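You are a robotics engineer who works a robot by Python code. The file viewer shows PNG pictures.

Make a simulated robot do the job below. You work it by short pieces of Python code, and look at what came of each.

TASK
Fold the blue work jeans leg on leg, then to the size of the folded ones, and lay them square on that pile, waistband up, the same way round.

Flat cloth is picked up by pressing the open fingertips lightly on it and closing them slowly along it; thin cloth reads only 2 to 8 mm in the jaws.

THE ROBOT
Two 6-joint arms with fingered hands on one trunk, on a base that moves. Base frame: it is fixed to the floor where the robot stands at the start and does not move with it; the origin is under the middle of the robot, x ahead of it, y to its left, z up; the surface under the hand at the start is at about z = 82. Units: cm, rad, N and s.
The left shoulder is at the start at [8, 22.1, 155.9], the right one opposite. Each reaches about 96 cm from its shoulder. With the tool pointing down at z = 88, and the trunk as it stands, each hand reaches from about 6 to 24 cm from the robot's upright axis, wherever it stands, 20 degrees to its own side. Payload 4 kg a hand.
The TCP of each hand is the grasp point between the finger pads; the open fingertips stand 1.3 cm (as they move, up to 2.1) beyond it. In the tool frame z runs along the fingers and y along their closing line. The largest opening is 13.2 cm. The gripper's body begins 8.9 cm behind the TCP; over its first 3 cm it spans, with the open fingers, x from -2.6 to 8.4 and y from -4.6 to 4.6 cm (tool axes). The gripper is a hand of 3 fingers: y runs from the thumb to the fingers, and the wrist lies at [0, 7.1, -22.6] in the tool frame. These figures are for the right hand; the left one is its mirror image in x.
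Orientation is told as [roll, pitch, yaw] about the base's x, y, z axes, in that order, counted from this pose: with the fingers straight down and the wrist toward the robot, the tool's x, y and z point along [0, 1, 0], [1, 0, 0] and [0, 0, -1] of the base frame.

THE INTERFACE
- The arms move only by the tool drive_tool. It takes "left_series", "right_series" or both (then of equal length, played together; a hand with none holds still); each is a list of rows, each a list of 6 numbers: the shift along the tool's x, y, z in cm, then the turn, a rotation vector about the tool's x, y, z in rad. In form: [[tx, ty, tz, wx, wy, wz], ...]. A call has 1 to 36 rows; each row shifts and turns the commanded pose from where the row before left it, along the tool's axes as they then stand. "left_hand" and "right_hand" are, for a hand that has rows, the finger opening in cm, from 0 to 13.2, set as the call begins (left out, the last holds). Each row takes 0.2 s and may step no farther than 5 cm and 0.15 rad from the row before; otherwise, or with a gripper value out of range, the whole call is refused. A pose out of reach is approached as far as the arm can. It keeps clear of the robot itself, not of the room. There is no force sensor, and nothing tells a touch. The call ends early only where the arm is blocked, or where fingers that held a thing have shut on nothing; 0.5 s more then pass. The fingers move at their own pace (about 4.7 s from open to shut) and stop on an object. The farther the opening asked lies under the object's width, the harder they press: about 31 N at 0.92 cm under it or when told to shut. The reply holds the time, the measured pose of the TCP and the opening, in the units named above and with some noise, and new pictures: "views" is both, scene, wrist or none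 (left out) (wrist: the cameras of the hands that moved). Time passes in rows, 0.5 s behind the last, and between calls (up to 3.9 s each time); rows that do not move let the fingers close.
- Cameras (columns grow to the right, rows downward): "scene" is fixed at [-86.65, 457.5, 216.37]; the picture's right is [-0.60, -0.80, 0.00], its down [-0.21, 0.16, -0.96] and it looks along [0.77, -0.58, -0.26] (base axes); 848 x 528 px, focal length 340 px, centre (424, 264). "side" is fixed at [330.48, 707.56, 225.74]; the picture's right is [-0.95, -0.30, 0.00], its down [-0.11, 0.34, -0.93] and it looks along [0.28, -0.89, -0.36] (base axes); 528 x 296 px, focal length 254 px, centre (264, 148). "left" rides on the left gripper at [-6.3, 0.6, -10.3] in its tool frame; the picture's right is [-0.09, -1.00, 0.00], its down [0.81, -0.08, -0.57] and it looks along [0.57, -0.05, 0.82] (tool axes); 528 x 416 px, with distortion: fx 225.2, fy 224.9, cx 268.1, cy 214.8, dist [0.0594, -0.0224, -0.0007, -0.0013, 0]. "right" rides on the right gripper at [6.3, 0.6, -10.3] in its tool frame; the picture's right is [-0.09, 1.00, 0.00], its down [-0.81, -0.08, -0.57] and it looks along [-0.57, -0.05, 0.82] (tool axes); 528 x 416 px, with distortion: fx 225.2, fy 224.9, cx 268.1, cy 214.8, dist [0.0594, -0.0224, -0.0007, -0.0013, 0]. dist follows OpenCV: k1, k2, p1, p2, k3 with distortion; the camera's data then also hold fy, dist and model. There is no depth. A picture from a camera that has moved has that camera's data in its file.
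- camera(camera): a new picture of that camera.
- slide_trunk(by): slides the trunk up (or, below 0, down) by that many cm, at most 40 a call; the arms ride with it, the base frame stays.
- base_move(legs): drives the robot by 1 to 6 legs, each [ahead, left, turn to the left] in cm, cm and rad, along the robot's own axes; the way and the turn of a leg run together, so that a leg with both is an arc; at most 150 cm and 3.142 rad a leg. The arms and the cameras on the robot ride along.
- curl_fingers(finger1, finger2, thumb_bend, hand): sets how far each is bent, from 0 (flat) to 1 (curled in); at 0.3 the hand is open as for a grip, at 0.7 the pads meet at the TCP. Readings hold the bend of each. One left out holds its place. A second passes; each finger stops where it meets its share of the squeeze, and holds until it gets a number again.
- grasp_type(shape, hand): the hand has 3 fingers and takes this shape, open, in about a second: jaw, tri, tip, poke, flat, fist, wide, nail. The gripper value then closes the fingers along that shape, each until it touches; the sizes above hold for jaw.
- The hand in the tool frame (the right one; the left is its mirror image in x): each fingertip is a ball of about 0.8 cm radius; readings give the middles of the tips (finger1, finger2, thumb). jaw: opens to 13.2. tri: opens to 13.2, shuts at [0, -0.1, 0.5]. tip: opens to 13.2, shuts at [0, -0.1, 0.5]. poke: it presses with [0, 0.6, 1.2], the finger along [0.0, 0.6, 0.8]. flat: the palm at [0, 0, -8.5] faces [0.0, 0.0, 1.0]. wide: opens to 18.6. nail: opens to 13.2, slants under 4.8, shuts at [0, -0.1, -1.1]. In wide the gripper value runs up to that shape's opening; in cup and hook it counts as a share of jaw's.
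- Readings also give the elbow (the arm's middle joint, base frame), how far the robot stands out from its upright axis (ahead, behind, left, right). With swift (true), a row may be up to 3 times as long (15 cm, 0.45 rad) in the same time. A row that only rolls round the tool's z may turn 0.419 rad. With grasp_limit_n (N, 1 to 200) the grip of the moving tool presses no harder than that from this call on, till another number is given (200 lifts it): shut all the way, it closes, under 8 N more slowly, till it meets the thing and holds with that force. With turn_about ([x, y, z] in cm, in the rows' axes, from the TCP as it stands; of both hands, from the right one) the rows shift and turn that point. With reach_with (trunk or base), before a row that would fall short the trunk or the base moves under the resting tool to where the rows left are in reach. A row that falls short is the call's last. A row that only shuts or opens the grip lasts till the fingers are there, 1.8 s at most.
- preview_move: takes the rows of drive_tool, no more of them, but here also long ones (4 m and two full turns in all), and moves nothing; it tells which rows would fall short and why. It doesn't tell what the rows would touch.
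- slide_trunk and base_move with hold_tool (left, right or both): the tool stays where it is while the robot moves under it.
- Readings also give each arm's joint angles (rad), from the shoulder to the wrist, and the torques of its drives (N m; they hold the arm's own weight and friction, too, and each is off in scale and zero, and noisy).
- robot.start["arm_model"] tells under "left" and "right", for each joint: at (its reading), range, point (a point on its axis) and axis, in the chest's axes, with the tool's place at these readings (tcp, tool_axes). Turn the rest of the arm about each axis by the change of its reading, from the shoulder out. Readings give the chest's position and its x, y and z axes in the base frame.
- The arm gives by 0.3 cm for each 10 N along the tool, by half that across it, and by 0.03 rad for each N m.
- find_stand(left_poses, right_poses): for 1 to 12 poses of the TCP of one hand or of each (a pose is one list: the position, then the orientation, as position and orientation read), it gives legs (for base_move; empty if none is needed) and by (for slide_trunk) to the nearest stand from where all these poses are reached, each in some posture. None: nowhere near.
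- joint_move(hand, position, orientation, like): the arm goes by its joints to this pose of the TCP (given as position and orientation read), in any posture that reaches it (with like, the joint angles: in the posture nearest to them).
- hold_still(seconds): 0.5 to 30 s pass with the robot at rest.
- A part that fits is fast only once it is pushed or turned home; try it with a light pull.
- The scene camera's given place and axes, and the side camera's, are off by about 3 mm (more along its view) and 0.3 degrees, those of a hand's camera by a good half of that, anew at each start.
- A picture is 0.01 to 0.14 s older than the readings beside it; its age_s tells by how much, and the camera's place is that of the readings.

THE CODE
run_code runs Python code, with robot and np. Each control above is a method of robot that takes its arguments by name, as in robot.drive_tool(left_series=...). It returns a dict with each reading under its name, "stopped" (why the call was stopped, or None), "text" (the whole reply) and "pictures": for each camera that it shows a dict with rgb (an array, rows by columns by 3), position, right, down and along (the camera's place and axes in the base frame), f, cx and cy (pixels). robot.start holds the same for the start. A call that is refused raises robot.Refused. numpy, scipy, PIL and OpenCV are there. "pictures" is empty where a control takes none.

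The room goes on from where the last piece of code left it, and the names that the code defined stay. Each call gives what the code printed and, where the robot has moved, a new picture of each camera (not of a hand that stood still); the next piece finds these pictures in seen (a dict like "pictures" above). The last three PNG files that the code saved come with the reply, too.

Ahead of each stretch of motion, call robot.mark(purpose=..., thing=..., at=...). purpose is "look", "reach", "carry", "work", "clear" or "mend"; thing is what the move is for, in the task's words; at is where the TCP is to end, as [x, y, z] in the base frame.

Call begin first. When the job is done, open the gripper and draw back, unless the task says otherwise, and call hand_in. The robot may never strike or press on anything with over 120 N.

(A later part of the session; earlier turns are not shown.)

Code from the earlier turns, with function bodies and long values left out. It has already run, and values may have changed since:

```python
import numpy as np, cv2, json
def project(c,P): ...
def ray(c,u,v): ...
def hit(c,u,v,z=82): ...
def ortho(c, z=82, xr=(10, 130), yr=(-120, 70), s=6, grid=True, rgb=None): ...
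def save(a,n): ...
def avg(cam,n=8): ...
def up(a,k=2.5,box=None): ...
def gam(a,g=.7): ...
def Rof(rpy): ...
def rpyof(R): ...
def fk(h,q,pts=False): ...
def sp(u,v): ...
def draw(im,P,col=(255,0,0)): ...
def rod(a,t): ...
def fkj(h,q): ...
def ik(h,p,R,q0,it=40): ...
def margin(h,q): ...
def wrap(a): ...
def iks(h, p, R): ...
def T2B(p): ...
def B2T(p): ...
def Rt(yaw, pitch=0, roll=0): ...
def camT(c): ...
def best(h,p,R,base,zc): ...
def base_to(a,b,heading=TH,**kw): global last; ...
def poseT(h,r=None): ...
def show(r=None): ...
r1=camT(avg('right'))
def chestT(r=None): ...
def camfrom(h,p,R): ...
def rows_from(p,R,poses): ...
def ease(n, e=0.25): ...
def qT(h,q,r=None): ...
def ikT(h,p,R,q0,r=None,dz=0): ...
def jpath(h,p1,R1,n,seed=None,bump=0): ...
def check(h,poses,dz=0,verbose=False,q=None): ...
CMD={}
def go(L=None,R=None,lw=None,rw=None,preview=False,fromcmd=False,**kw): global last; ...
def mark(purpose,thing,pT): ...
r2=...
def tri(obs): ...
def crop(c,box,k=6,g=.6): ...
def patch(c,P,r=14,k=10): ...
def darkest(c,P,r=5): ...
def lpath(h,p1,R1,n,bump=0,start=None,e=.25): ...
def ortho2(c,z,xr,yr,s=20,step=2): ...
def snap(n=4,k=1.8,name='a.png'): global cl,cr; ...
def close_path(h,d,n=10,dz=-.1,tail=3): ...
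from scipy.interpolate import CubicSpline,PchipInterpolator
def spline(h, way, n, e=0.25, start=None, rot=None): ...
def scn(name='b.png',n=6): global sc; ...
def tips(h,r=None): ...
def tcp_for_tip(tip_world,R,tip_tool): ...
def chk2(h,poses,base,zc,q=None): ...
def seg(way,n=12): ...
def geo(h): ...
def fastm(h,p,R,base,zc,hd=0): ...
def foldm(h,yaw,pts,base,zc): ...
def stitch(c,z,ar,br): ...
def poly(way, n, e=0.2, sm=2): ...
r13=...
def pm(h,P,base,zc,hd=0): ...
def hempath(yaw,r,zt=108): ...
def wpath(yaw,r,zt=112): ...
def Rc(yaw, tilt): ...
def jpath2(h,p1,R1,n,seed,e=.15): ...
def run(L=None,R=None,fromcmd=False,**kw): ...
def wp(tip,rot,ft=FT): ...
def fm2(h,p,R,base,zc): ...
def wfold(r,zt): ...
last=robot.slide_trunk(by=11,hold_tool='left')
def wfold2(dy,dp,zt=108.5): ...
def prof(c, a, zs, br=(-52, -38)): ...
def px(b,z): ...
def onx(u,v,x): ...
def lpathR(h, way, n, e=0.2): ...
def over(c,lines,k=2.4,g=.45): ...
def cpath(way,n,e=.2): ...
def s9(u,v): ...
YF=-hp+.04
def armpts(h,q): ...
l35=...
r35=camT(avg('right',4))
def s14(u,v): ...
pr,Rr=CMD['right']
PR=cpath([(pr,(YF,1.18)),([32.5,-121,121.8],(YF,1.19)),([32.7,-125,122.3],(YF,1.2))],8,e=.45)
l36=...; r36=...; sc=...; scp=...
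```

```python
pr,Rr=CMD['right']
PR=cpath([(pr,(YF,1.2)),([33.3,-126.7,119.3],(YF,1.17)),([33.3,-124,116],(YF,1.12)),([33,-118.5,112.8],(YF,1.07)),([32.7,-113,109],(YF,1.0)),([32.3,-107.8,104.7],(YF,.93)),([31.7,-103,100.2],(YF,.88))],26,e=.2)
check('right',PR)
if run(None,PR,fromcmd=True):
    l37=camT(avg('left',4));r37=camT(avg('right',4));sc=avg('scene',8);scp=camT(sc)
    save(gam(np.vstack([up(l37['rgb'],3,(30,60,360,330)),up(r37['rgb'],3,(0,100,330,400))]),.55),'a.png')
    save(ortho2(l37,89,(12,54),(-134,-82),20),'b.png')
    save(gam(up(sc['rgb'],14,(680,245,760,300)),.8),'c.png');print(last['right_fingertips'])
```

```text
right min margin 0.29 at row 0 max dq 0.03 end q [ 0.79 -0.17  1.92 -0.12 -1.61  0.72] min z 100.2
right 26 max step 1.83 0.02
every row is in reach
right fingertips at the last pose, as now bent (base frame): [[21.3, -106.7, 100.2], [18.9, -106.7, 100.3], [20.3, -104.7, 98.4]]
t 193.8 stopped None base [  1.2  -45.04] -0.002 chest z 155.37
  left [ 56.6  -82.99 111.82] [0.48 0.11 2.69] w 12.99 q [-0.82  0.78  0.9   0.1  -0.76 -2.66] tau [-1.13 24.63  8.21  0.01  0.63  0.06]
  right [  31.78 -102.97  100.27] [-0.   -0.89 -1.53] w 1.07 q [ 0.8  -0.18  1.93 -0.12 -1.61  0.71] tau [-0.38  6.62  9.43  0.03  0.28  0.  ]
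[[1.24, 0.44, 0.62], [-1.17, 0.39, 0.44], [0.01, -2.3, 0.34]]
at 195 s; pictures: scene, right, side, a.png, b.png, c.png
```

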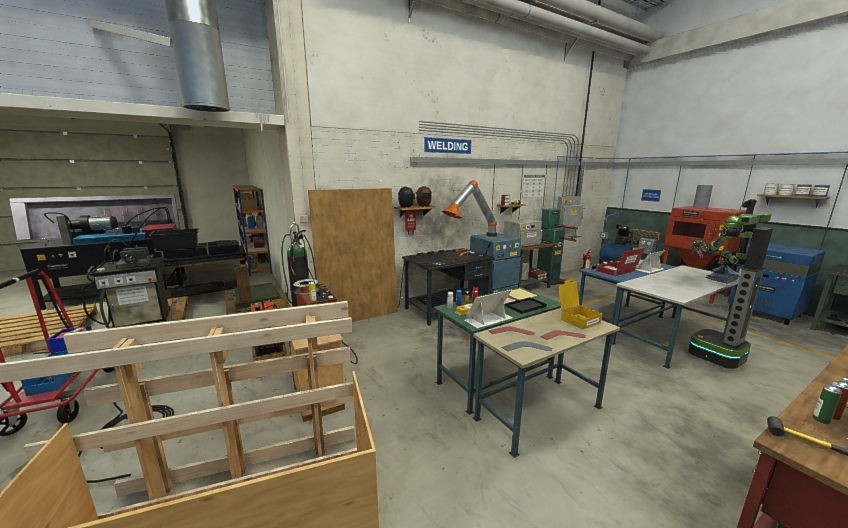

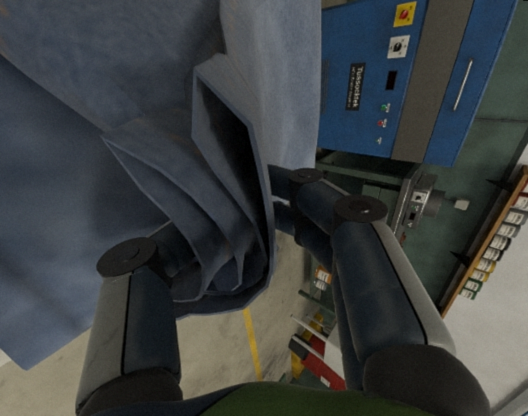

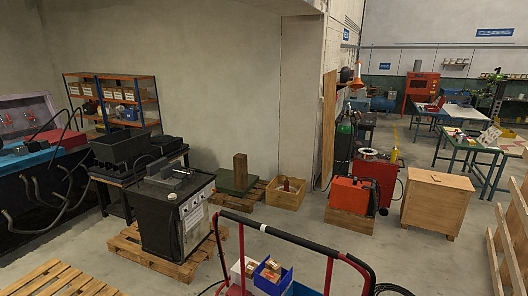

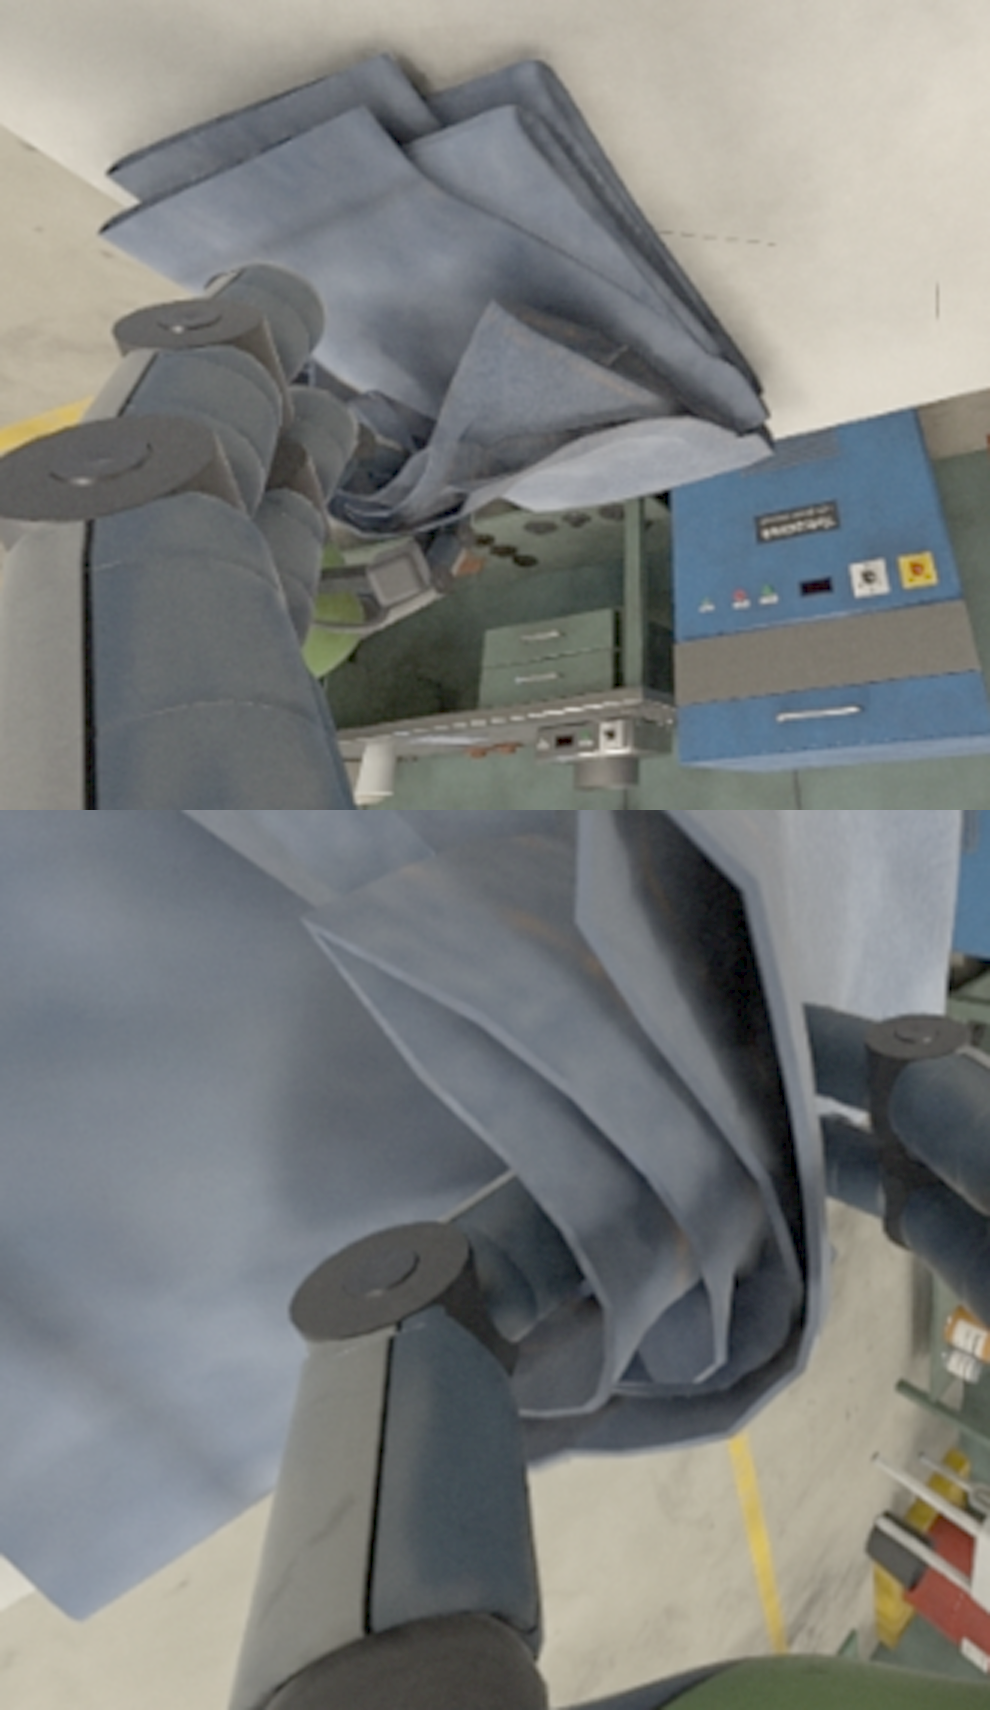

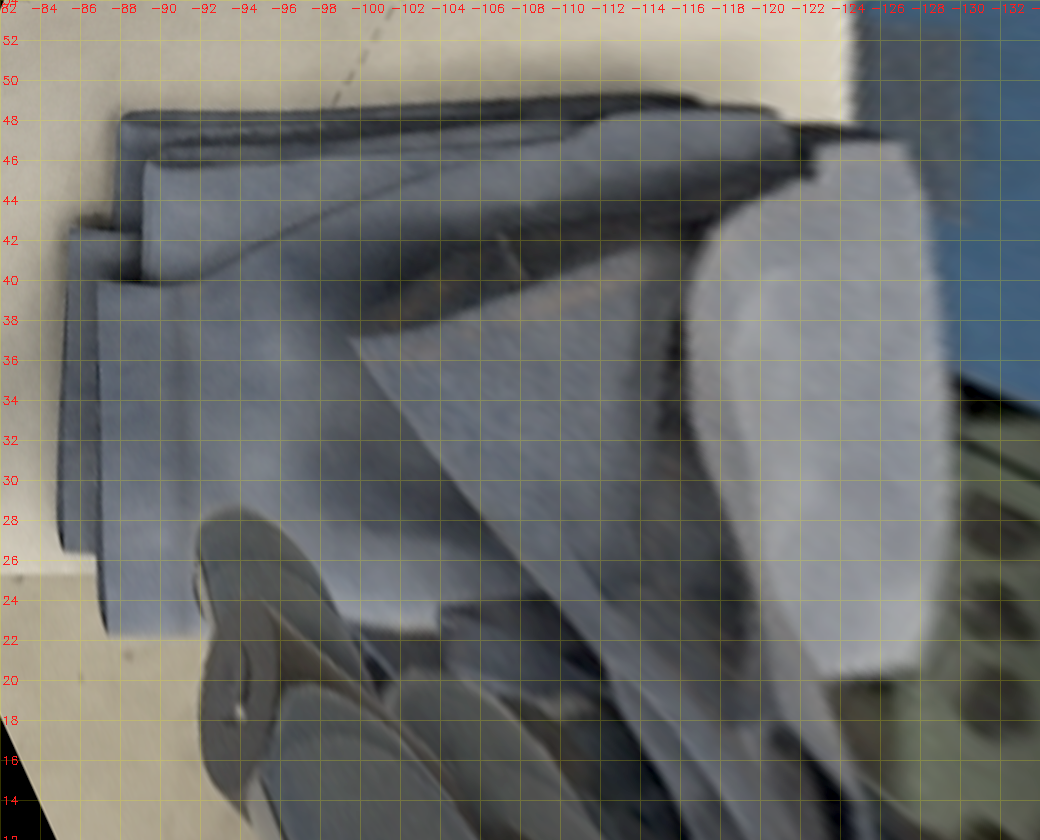

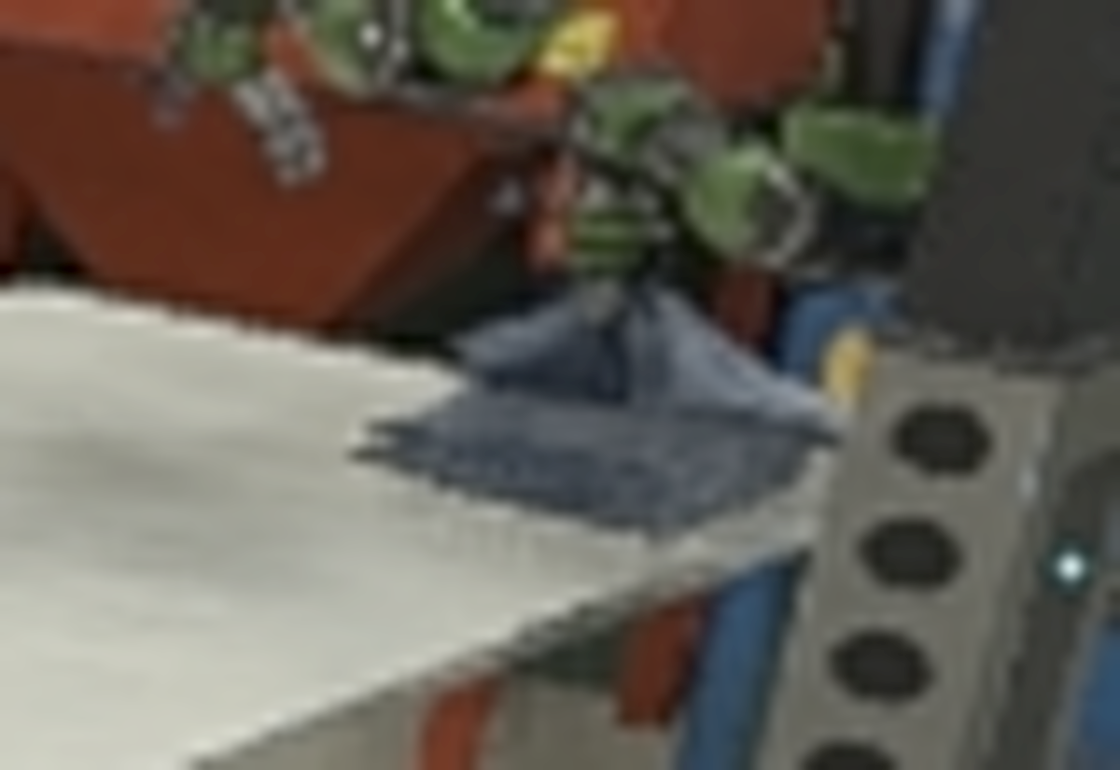

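```python
def onb(c,u,v,b):
    d=ray(c,u,v);return c['position']+d*(b-c['position'][1])/d[1]
def s14b(u,v): return (680+(u+.5)/14-.5,245+(v+.5)/14-.5-.9)
print(tips('right'),r37['position'])
for b in (-97,-98.5,-100):
    print(b,[onb(r37,u,v,b) for u,v in ((270,255),(245,308),(178,317),(130,320),(85,325))])
    print('   scene',[onb(scp,*s14b(*uv),b) for uv in ((628,400),(665,412),(690,405),(640,300))])
save(crop(l37,(100,150,230,260),9,.45),'a.png')
sc=avg('scene',24);scp=camT(sc)
im=up(sc['rgb'],24,(705,258,748,285)).astype(float);im=np.clip((im-30)*2,0,255).astype(np.uint8);save(im,'b.png')
```

```text
[[  33.05 -103.68  100.22]
 [  30.64 -103.61  100.29]
 [  31.74 -101.78   98.27]] [ 37.69 -95.21 107.33]
-97 [array([ 35.41, -97.  , 105.69]), array([ 33.42, -97.  , 104.85]), array([ 28.2 , -97.  ,  99.62]), array([ -8.81, -97.  ,  61.27]), array([ 54.68, -97.  , 126.75])]
   scene [array([ 28.17, -97.  ,  92.28]), array([ 25.38, -97.  ,  91.86]), array([ 23.77, -97.  ,  92.94]), array([ 29.02, -97.  , 101.54])]
-98.5 [array([ 33.5 , -98.5 , 104.31]), array([ 29.85, -98.5 , 102.77]), array([ 20.23, -98.5 ,  93.15]), array([-47.8 , -98.5 ,  22.65]), array([ 68.93, -98.5 , 143.04])]
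   scene [array([ 28.62, -98.5 ,  91.93]), array([ 25.83, -98.5 ,  91.51]), array([ 24.22, -98.5 ,  92.59]), array([ 29.48, -98.5 , 101.23])]
-100 [array([  31.59, -100.  ,  102.94]), array([  26.27, -100.  ,  100.69]), array([  12.27, -100.  ,   86.68]), array([ -86.79, -100.  ,  -15.97]), array([  83.17, -100.  ,  159.33])]
   scene [array([  29.08, -100.  ,   91.59]), array([  26.28, -100.  ,   91.17]), array([  24.66, -100.  ,   92.25]), array([  29.93, -100.  ,  100.91])]
at 196 s; pictures: a.png, b.png
```

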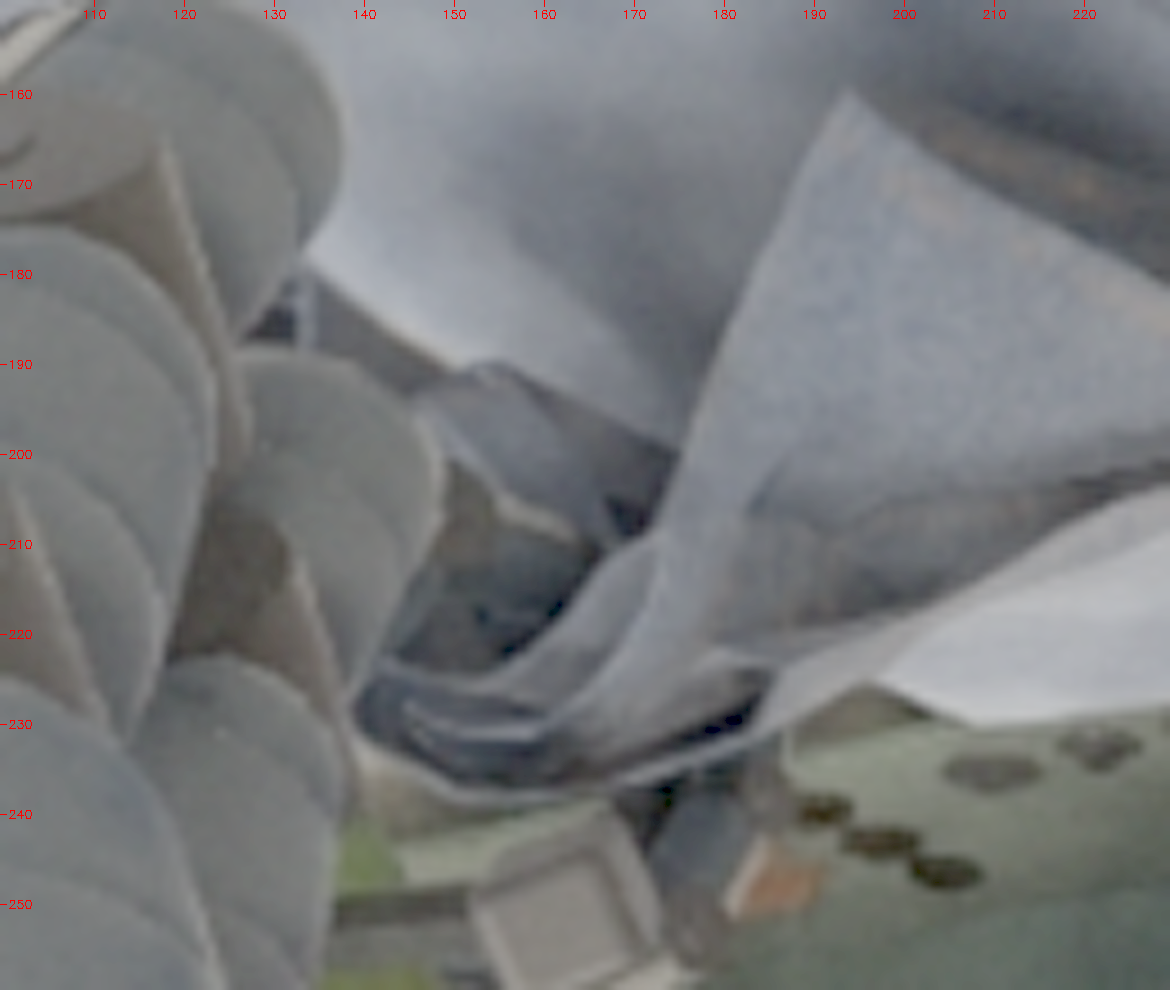

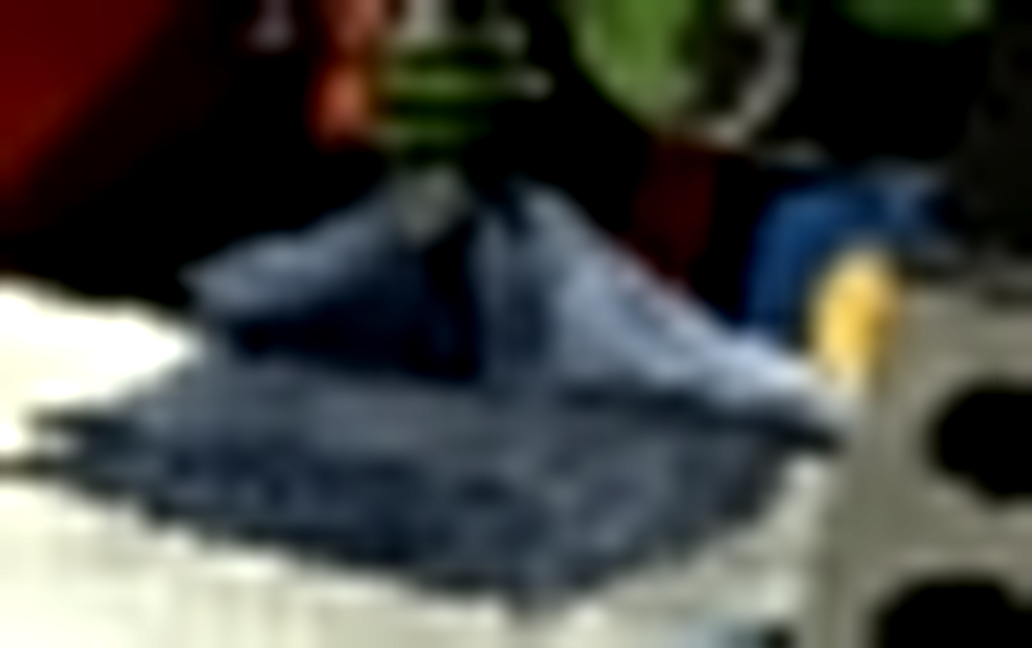

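```python
show()
cl=avg('left',4); cr=avg('right',4)
```

```text
t 193.8 stopped None base [  1.2  -45.04] -0.002 chest z 155.37
  left [ 56.6  -82.99 111.82] [0.48 0.11 2.69] w 12.99 q [-0.82  0.78  0.9   0.1  -0.76 -2.66] tau [-1.13 24.63  8.21  0.01  0.63  0.06]
  right [  31.78 -102.97  100.27] [-0.   -0.89 -1.53] w 1.07 q [ 0.8  -0.18  1.93 -0.12 -1.61  0.71] tau [-0.38  6.62  9.43  0.03  0.28  0.  ]
at 196 s; pictures: none, as the robot has not moved
```

```python
cl=avg('left',4); cr=avg('right',4); cs=avg('scene',8)
save(gam(up(cl['rgb'],2)),'l.png'); save(gam(up(cr['rgb'],2)),'r.png')
cs_T=camT(cs)
uv=project(cs_T,[33,-106,90]); print(uv)
u,v=int(uv[0]),int(uv[1])
save(crop(cs,(u-45,v-35,u+45,v+25),10),'s.png')
print(camT(cl)['position'],camT(cr)['position'])
print(tips('right'))
```

```text
[722.39 271.96]
[ 59.94 -73.08 118.  ] [ 37.69 -95.21 107.34]
[[  33.05 -103.68  100.22]
 [  30.64 -103.61  100.29]
 [  31.74 -101.78   98.27]]
at 196 s; pictures: l.png, r.png, s.png
```

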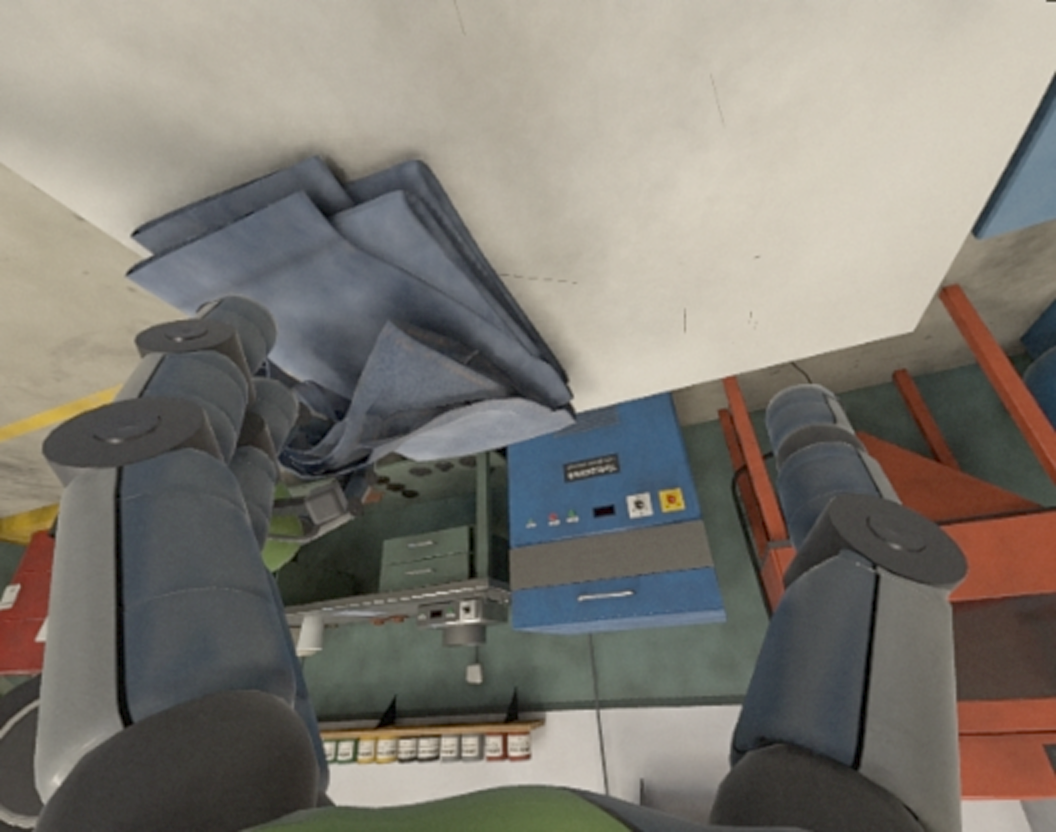

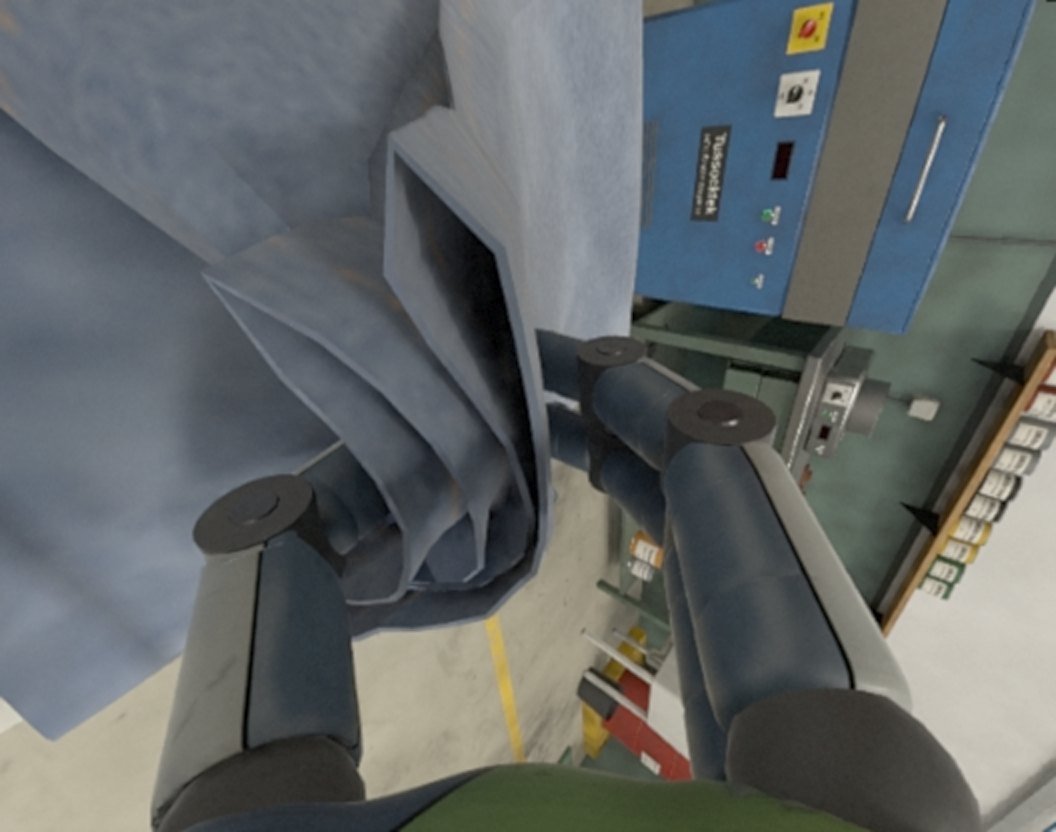

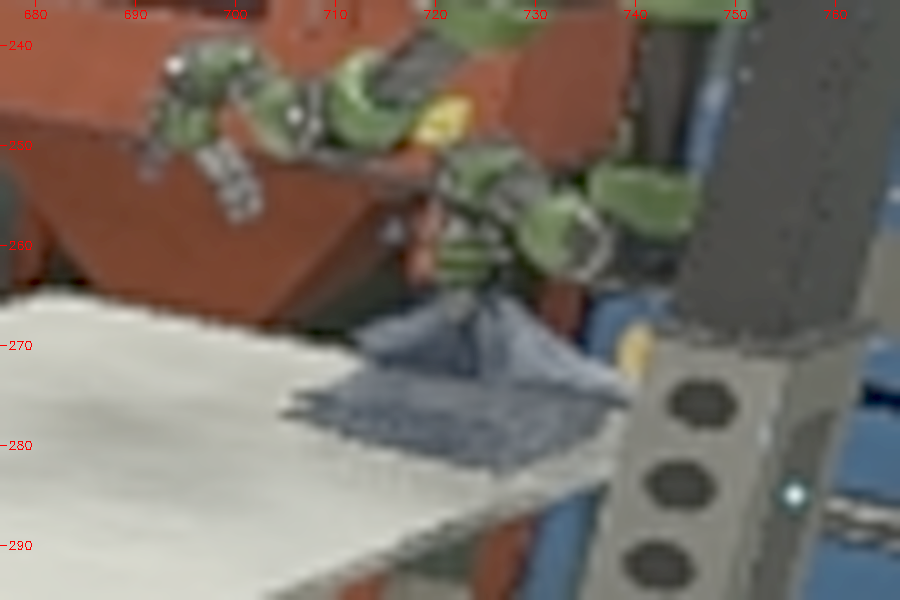

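```python
clT,crT=camT(cl),camT(cr)
print('far knee corner',tri([(crT,102.5,136),(clT,195,161)]))
save(crop(cl,(110,150,230,250),9),'l.png')
save(crop(cr,(150,200,300,340),7),'r.png')
for uv in [(272,255),(266,290),(245,310),(178,319),(172,300),(203,298),(240,290)]:
    print(uv,[np.round(hit(crT,*uv,z),1).tolist() for z in (101,98,95,92)])
for uv in [(135,182),(150,190),(140,215),(150,232)]:
    print('L',uv,[np.round(hit(clT,*uv,z),1).tolist() for z in (98,95,92,90,88)])
print(B2T(last['right_elbow']) if 'right_elbow' in last else last.keys())
```

```text
far knee corner (array([  34.65, -101.29,   86.73]), [[5.0, -10.7], [-4.6, -1.1]])
(272, 255) [[28.7, -102.3, 101.0], [24.5, -105.7, 98.0], [20.3, -109.0, 95.0], [16.0, -112.4, 92.0]]
(266, 290) [[26.5, -101.5, 101.0], [21.2, -104.5, 98.0], [15.9, -107.5, 95.0], [10.6, -110.5, 92.0]]
(245, 310) [[26.6, -99.8, 101.0], [21.4, -101.9, 98.0], [16.2, -104.1, 95.0], [11.0, -106.2, 92.0]]
(178, 319) [[29.8, -96.7, 101.0], [26.1, -97.3, 98.0], [22.3, -98.0, 95.0], [18.6, -98.7, 92.0]]
(172, 300) [[30.8, -96.7, 101.0], [27.6, -97.5, 98.0], [24.4, -98.2, 95.0], [21.1, -98.9, 92.0]]
(203, 298) [[29.8, -97.8, 101.0], [26.1, -99.0, 98.0], [22.3, -100.3, 95.0], [18.6, -101.5, 92.0]]
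(240, 290) [[28.4, -99.7, 101.0], [24.0, -101.8, 98.0], [19.5, -103.9, 95.0], [15.1, -106.0, 92.0]]
L (135, 182) [[34.0, -91.8, 98.0], [30.1, -94.6, 95.0], [26.2, -97.4, 92.0], [23.6, -99.3, 90.0], [21.0, -101.2, 88.0]]
L (150, 190) [[34.2, -94.2, 98.0], [30.4, -97.3, 95.0], [26.5, -100.5, 92.0], [23.9, -102.6, 90.0], [21.3, -104.7, 88.0]]
L (140, 215) [[26.6, -99.4, 98.0], [21.6, -103.4, 95.0], [16.6, -107.3, 92.0], [13.3, -110.0, 90.0], [10.0, -112.6, 88.0]]
L (150, 232) [[22.3, -105.9, 98.0], [16.6, -110.8, 95.0], [11.0, -115.8, 92.0], [7.2, -119.1, 90.0], [3.5, -122.3, 88.0]]
[  7.15 -65.01 117.8 ]
at 196 s; pictures: l.png, r.png
```

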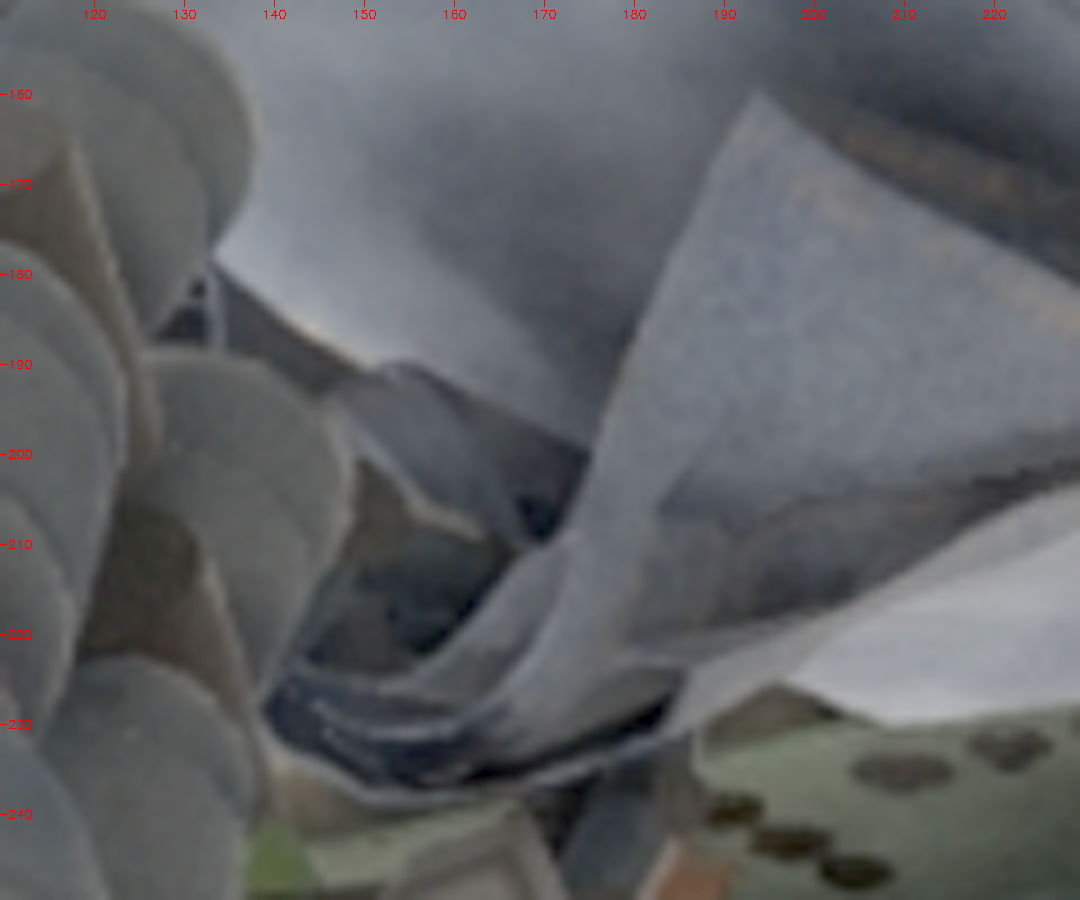

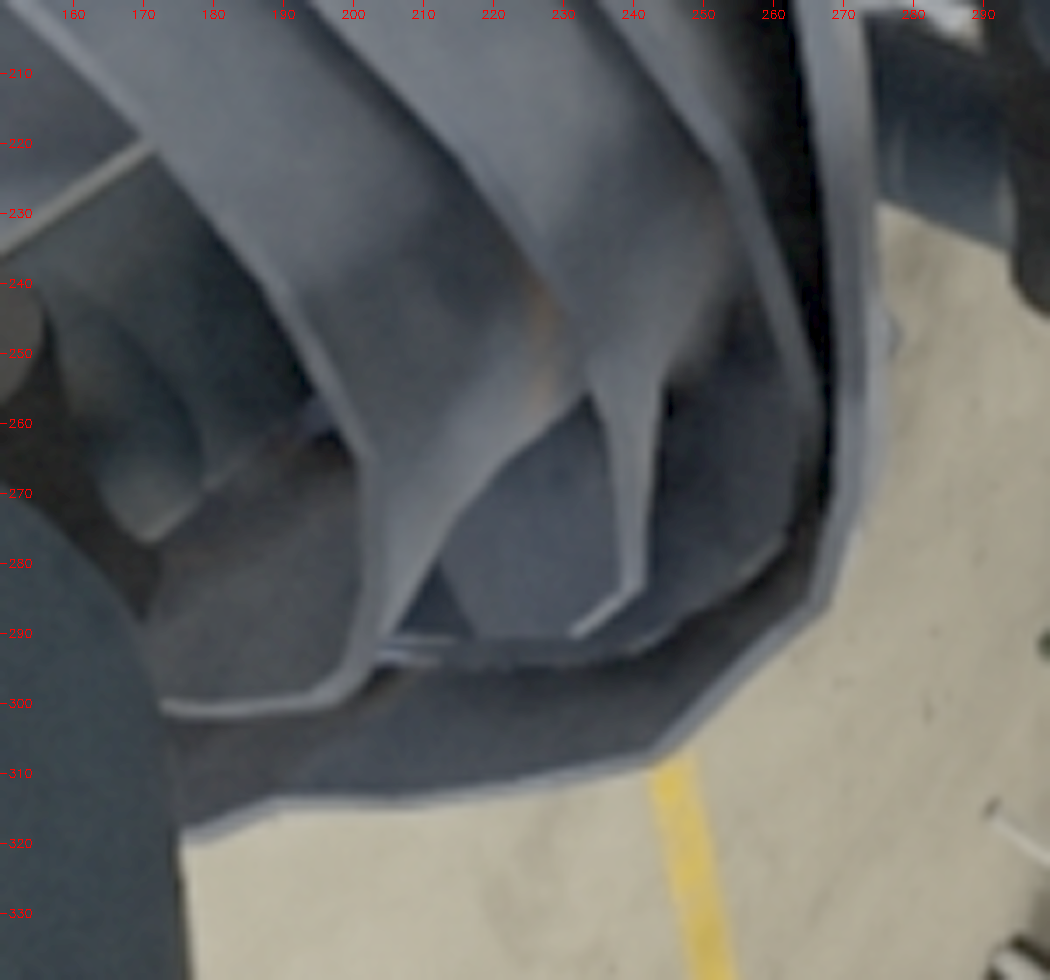

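```python
for z in (98,96,95,94,93,92,91,90):
    P=hit(clT,195,161,z);print(z,P,project(crT,P),project(cs_T,P),round(np.linalg.norm(P-poseT('right')[0]),1))
for z in (101,99,97,95):
    P=hit(crT,102.5,136,z);print('R',z,P,project(clT,P))
for z in (103,101,99,97):
    P=hit(crT,197,70,z);print('Rw',z,P,project(clT,P))
for z in (96,94,92,90,88):
    P=hit(clT,133,178,z);print('near',z,P,project(crT,P),project(cs_T,P),round(np.linalg.norm(P-poseT('right')[0]),1))
print(camT(avg('side',1))['position'])
sd=avg('side',16);sdT=camT(sd);uv=project(sdT,[33,-106,90]);print(uv);u,v=int(uv[0]),int(uv[1])
save(crop(sd,(u-25,v-20,u+25,v+15),18),'s.png')
```

```text
98 [ 44.15 -91.53  98.  ] [nan nan] [708.42 265.59] 17.0
96 [ 42.57 -93.37  96.  ] [nan nan] [710.18 267.15] 15.1
95 [ 41.78 -94.3   95.  ] [nan nan] [711.06 267.93] 14.2
94 [ 40.99 -95.22  94.  ] [nan nan] [711.94 268.71] 13.6
93 [ 40.2  -96.14  93.  ] [-54.25   4.18] [712.82 269.49] 13.1
92 [ 39.41 -97.06  92.  ] [-14.18  30.79] [713.7  270.28] 12.7
91 [ 38.62 -97.98  91.  ] [22.78 55.24] [714.58 271.06] 12.6
90 [ 37.83 -98.91  90.  ] [52.35 74.79] [715.46 271.84] 12.6
R 101 [ 36.56 -96.9  101.  ] [173.6  211.82]
R 99 [ 36.2  -97.43  99.  ] [175.76 202.57]
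R 97 [ 35.85 -97.96  97.  ] [177.74 194.05]
R 95 [ 35.49 -98.49  95.  ] [179.55 186.16]
Rw 103 [ 37.68 -98.33 103.  ] [184.78 225.73]
Rw 101 [ 37.68 -99.77 101.  ] [192.09 217.71]
Rw 99 [  37.67 -101.21   99.  ] [198.56 210.58]
Rw 97 [  37.67 -102.64   97.  ] [204.35 204.2 ]
near 96 [ 31.96 -92.8   96.  ] [-21.63 284.65] [719.99 269.15] 11.0
near 94 [ 29.42 -94.6   94.  ] [ 65.14 276.58] [722.7  270.94] 10.7
near 92 [ 26.87 -96.39  92.  ] [111.37 271.97] [725.42 272.73] 11.7
near 90 [ 24.33 -98.18  90.  ] [139.48 269.14] [728.15 274.52] 13.6
near 88 [ 21.79 -99.97  88.  ] [158.32 267.24] [730.88 276.32] 16.1
[250.07 739.81 225.74]
[464.65 103.22]
at 196 s; pictures: s.png
```

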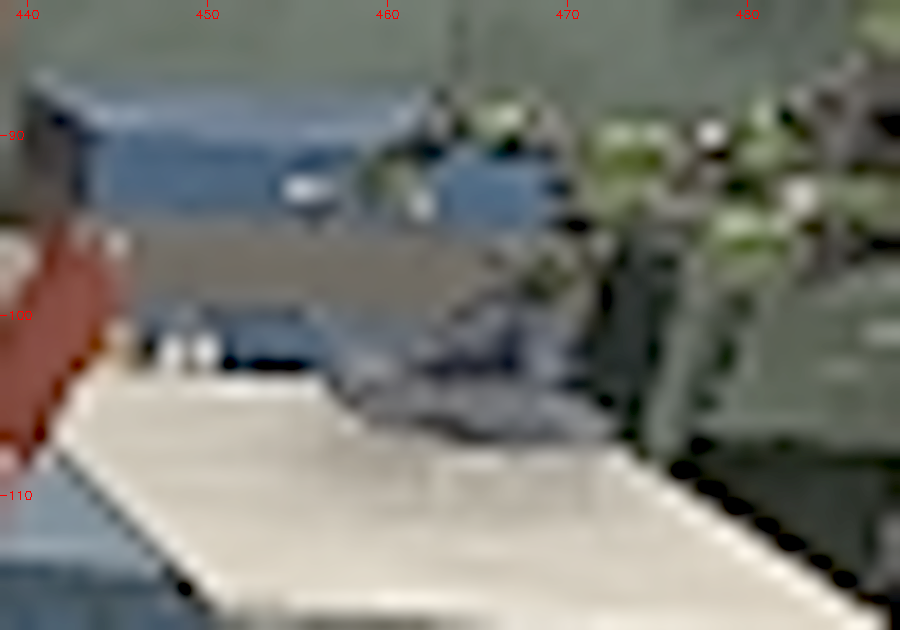

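```python
AX=np.array([np.cos(YF),np.sin(YF),0])
def Rr(tilt,roll,yaw=YF): return rod(np.array([np.cos(yaw),np.sin(yaw),0]),roll)@Rc(yaw,tilt)
def rpath(way,n,e=.2):
    P=np.array([np.r_[w[0],w[1]] for w in way],float);t=np.linspace(0,1,len(way))
    f=CubicSpline(t,P,bc_type='natural');return [(f(s)[:3],Rr(*f(s)[3:])) for s in ease(n,e)]
p0=CMD['right'][0]
A=rpath([(p0,(.88,0)),((28.4,-100.3,98.2),(.92,-.04)),((26.8,-98.3,95.0),(.96,0))],8)
B=rpath([((26.8,-98.3,95.0),(.96,0)),((30.8,-96.8,94.0),(.98,.25)),((32.2,-95.4,92.4),(1.,.2)),((31.9,-94.7,90.8),(1.,0))],12)
check('right',A+B)
go(R=A+B,preview=True,fromcmd=True)
mark('carry','blue work jeans onto the pile',(31.9,-94.7,90.8))
if run(R=A,fromcmd=True):
    cl=avg('left',3); cr=avg('right',3); cs=avg('scene',8)
    save(crop(cl,(40,60,300,250),4),'l.png'); save(gam(up(cr['rgb'],2)),'r.png')
    save(crop(cs,(690,245,750,290),16),'s.png')
```

```text
right min margin 0.4 at row 0 max dq 0.08 end q [ 0.5  -0.31  1.71 -0.27 -1.25  1.1 ] min z 90.8
right 20 max step 1.42 0.079
every row is in reach
right fingertips at the last pose, as now bent (base frame): [[22.4, -98.5, 90.8], [20.0, -98.2, 90.9], [21.4, -96.7, 88.7]]
right 8 max step 1.42 0.02
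every row is in reach
right fingertips at the last pose, as now bent (base frame): [[17.0, -101.5, 95.0], [14.6, -101.3, 95.1], [15.9, -99.6, 93.0]]
t 198.0 stopped None base [  1.2  -45.04] -0.002 chest z 155.38
  left [ 56.6  -82.98 111.82] [0.48 0.11 2.69] w 12.99 q [-0.82  0.78  0.9   0.1  -0.76 -2.66] tau [-0.73 23.16  8.67 -0.09  0.67  0.11]
  right [ 26.91 -98.36  95.16] [-0.   -0.96 -1.52] w 1.09 q [ 0.77 -0.38  1.91 -0.18 -1.33  0.77] tau [ 0.97  1.03  7.48 -0.19  0.11  0.1 ]
at 198 s; pictures: scene, right, side, l.png, r.png, s.png
```

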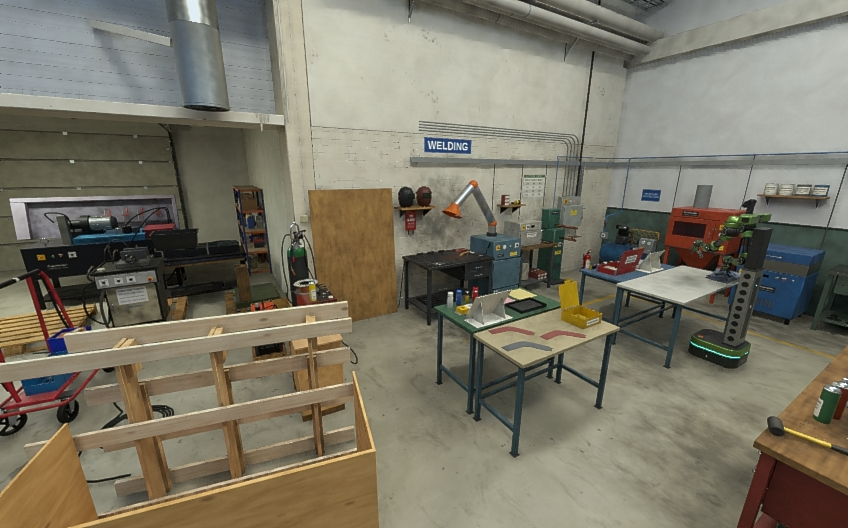

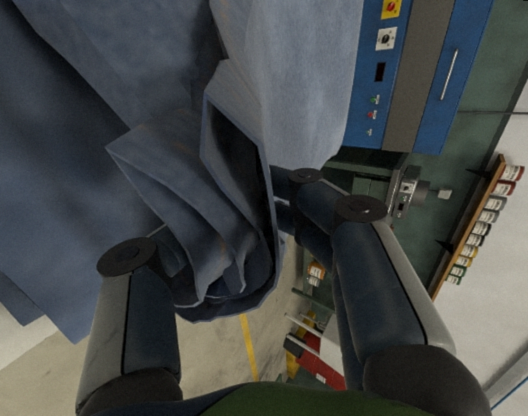

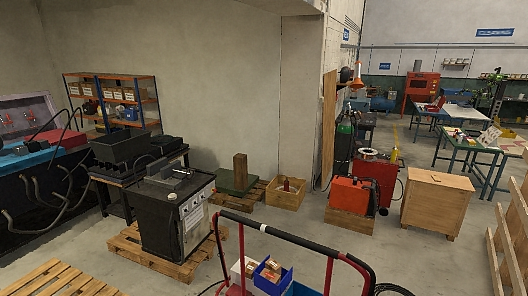

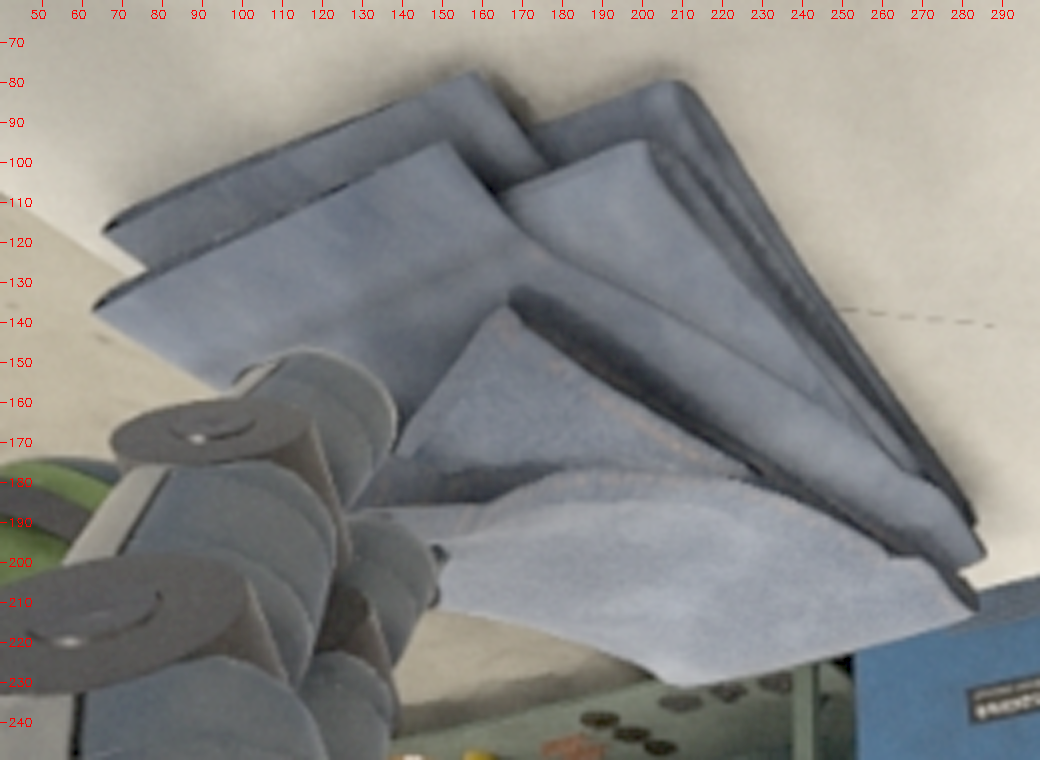

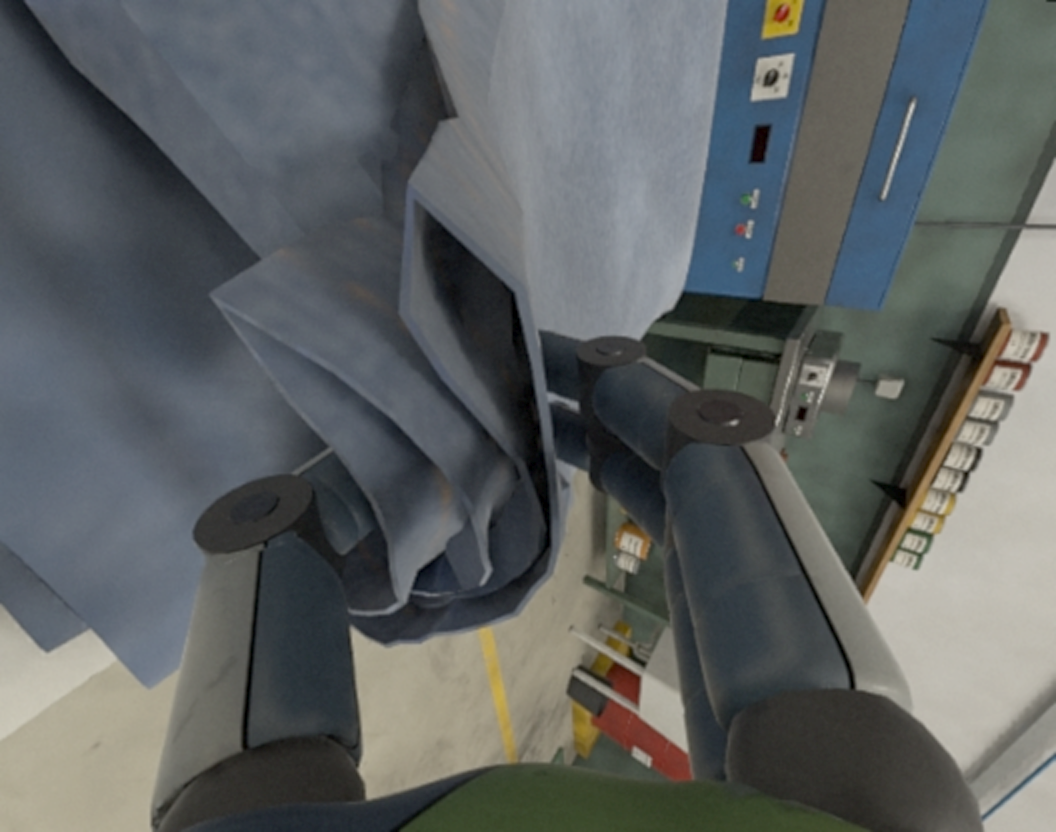

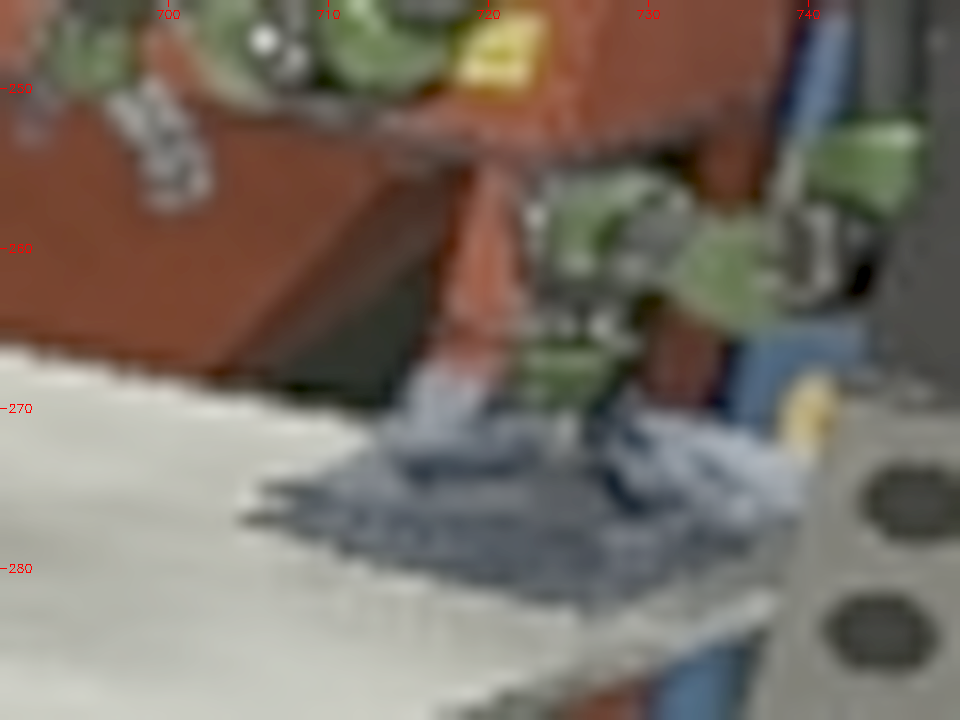

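```python
B1=rpath([((26.8,-98.3,95.0),(.96,0)),((29.0,-97.6,94.2),(.97,.17)),((31.6,-96.4,93.5),(.98,.27))],7)
if run(R=B1,fromcmd=True):
    cl=avg('left',3); cr=avg('right',3); cs=avg('scene',8)
    save(crop(cl,(40,60,300,250),4),'l.png'); save(gam(up(cr['rgb'],2)),'r.png')
    save(crop(cs,(690,245,750,290),16),'s.png')
```

```text
right 7 max step 1.01 0.06
every row is in reach
right fingertips at the last pose, as now bent (base frame): [[22.0, -100.1, 93.8], [19.6, -99.9, 93.4], [21.4, -98.3, 91.5]]
t 200.3 stopped None base [  1.2  -45.04] -0.002 chest z 155.38
  left [ 56.58 -82.96 111.84] [0.48 0.11 2.69] w 12.99 q [-0.82  0.78  0.9   0.1  -0.76 -2.66] tau [-0.85 23.72  7.4  -0.05  0.65  0.13]
  right [ 31.66 -96.39  93.66] [ 0.46 -0.93 -1.9 ] w 1.07 q [ 0.71 -0.41  1.86 -0.03 -1.06  0.86] tau [-0.71  2.73  8.58  0.22  0.88 -0.25]
at 201 s; pictures: scene, right, side, l.png, r.png, s.png
```

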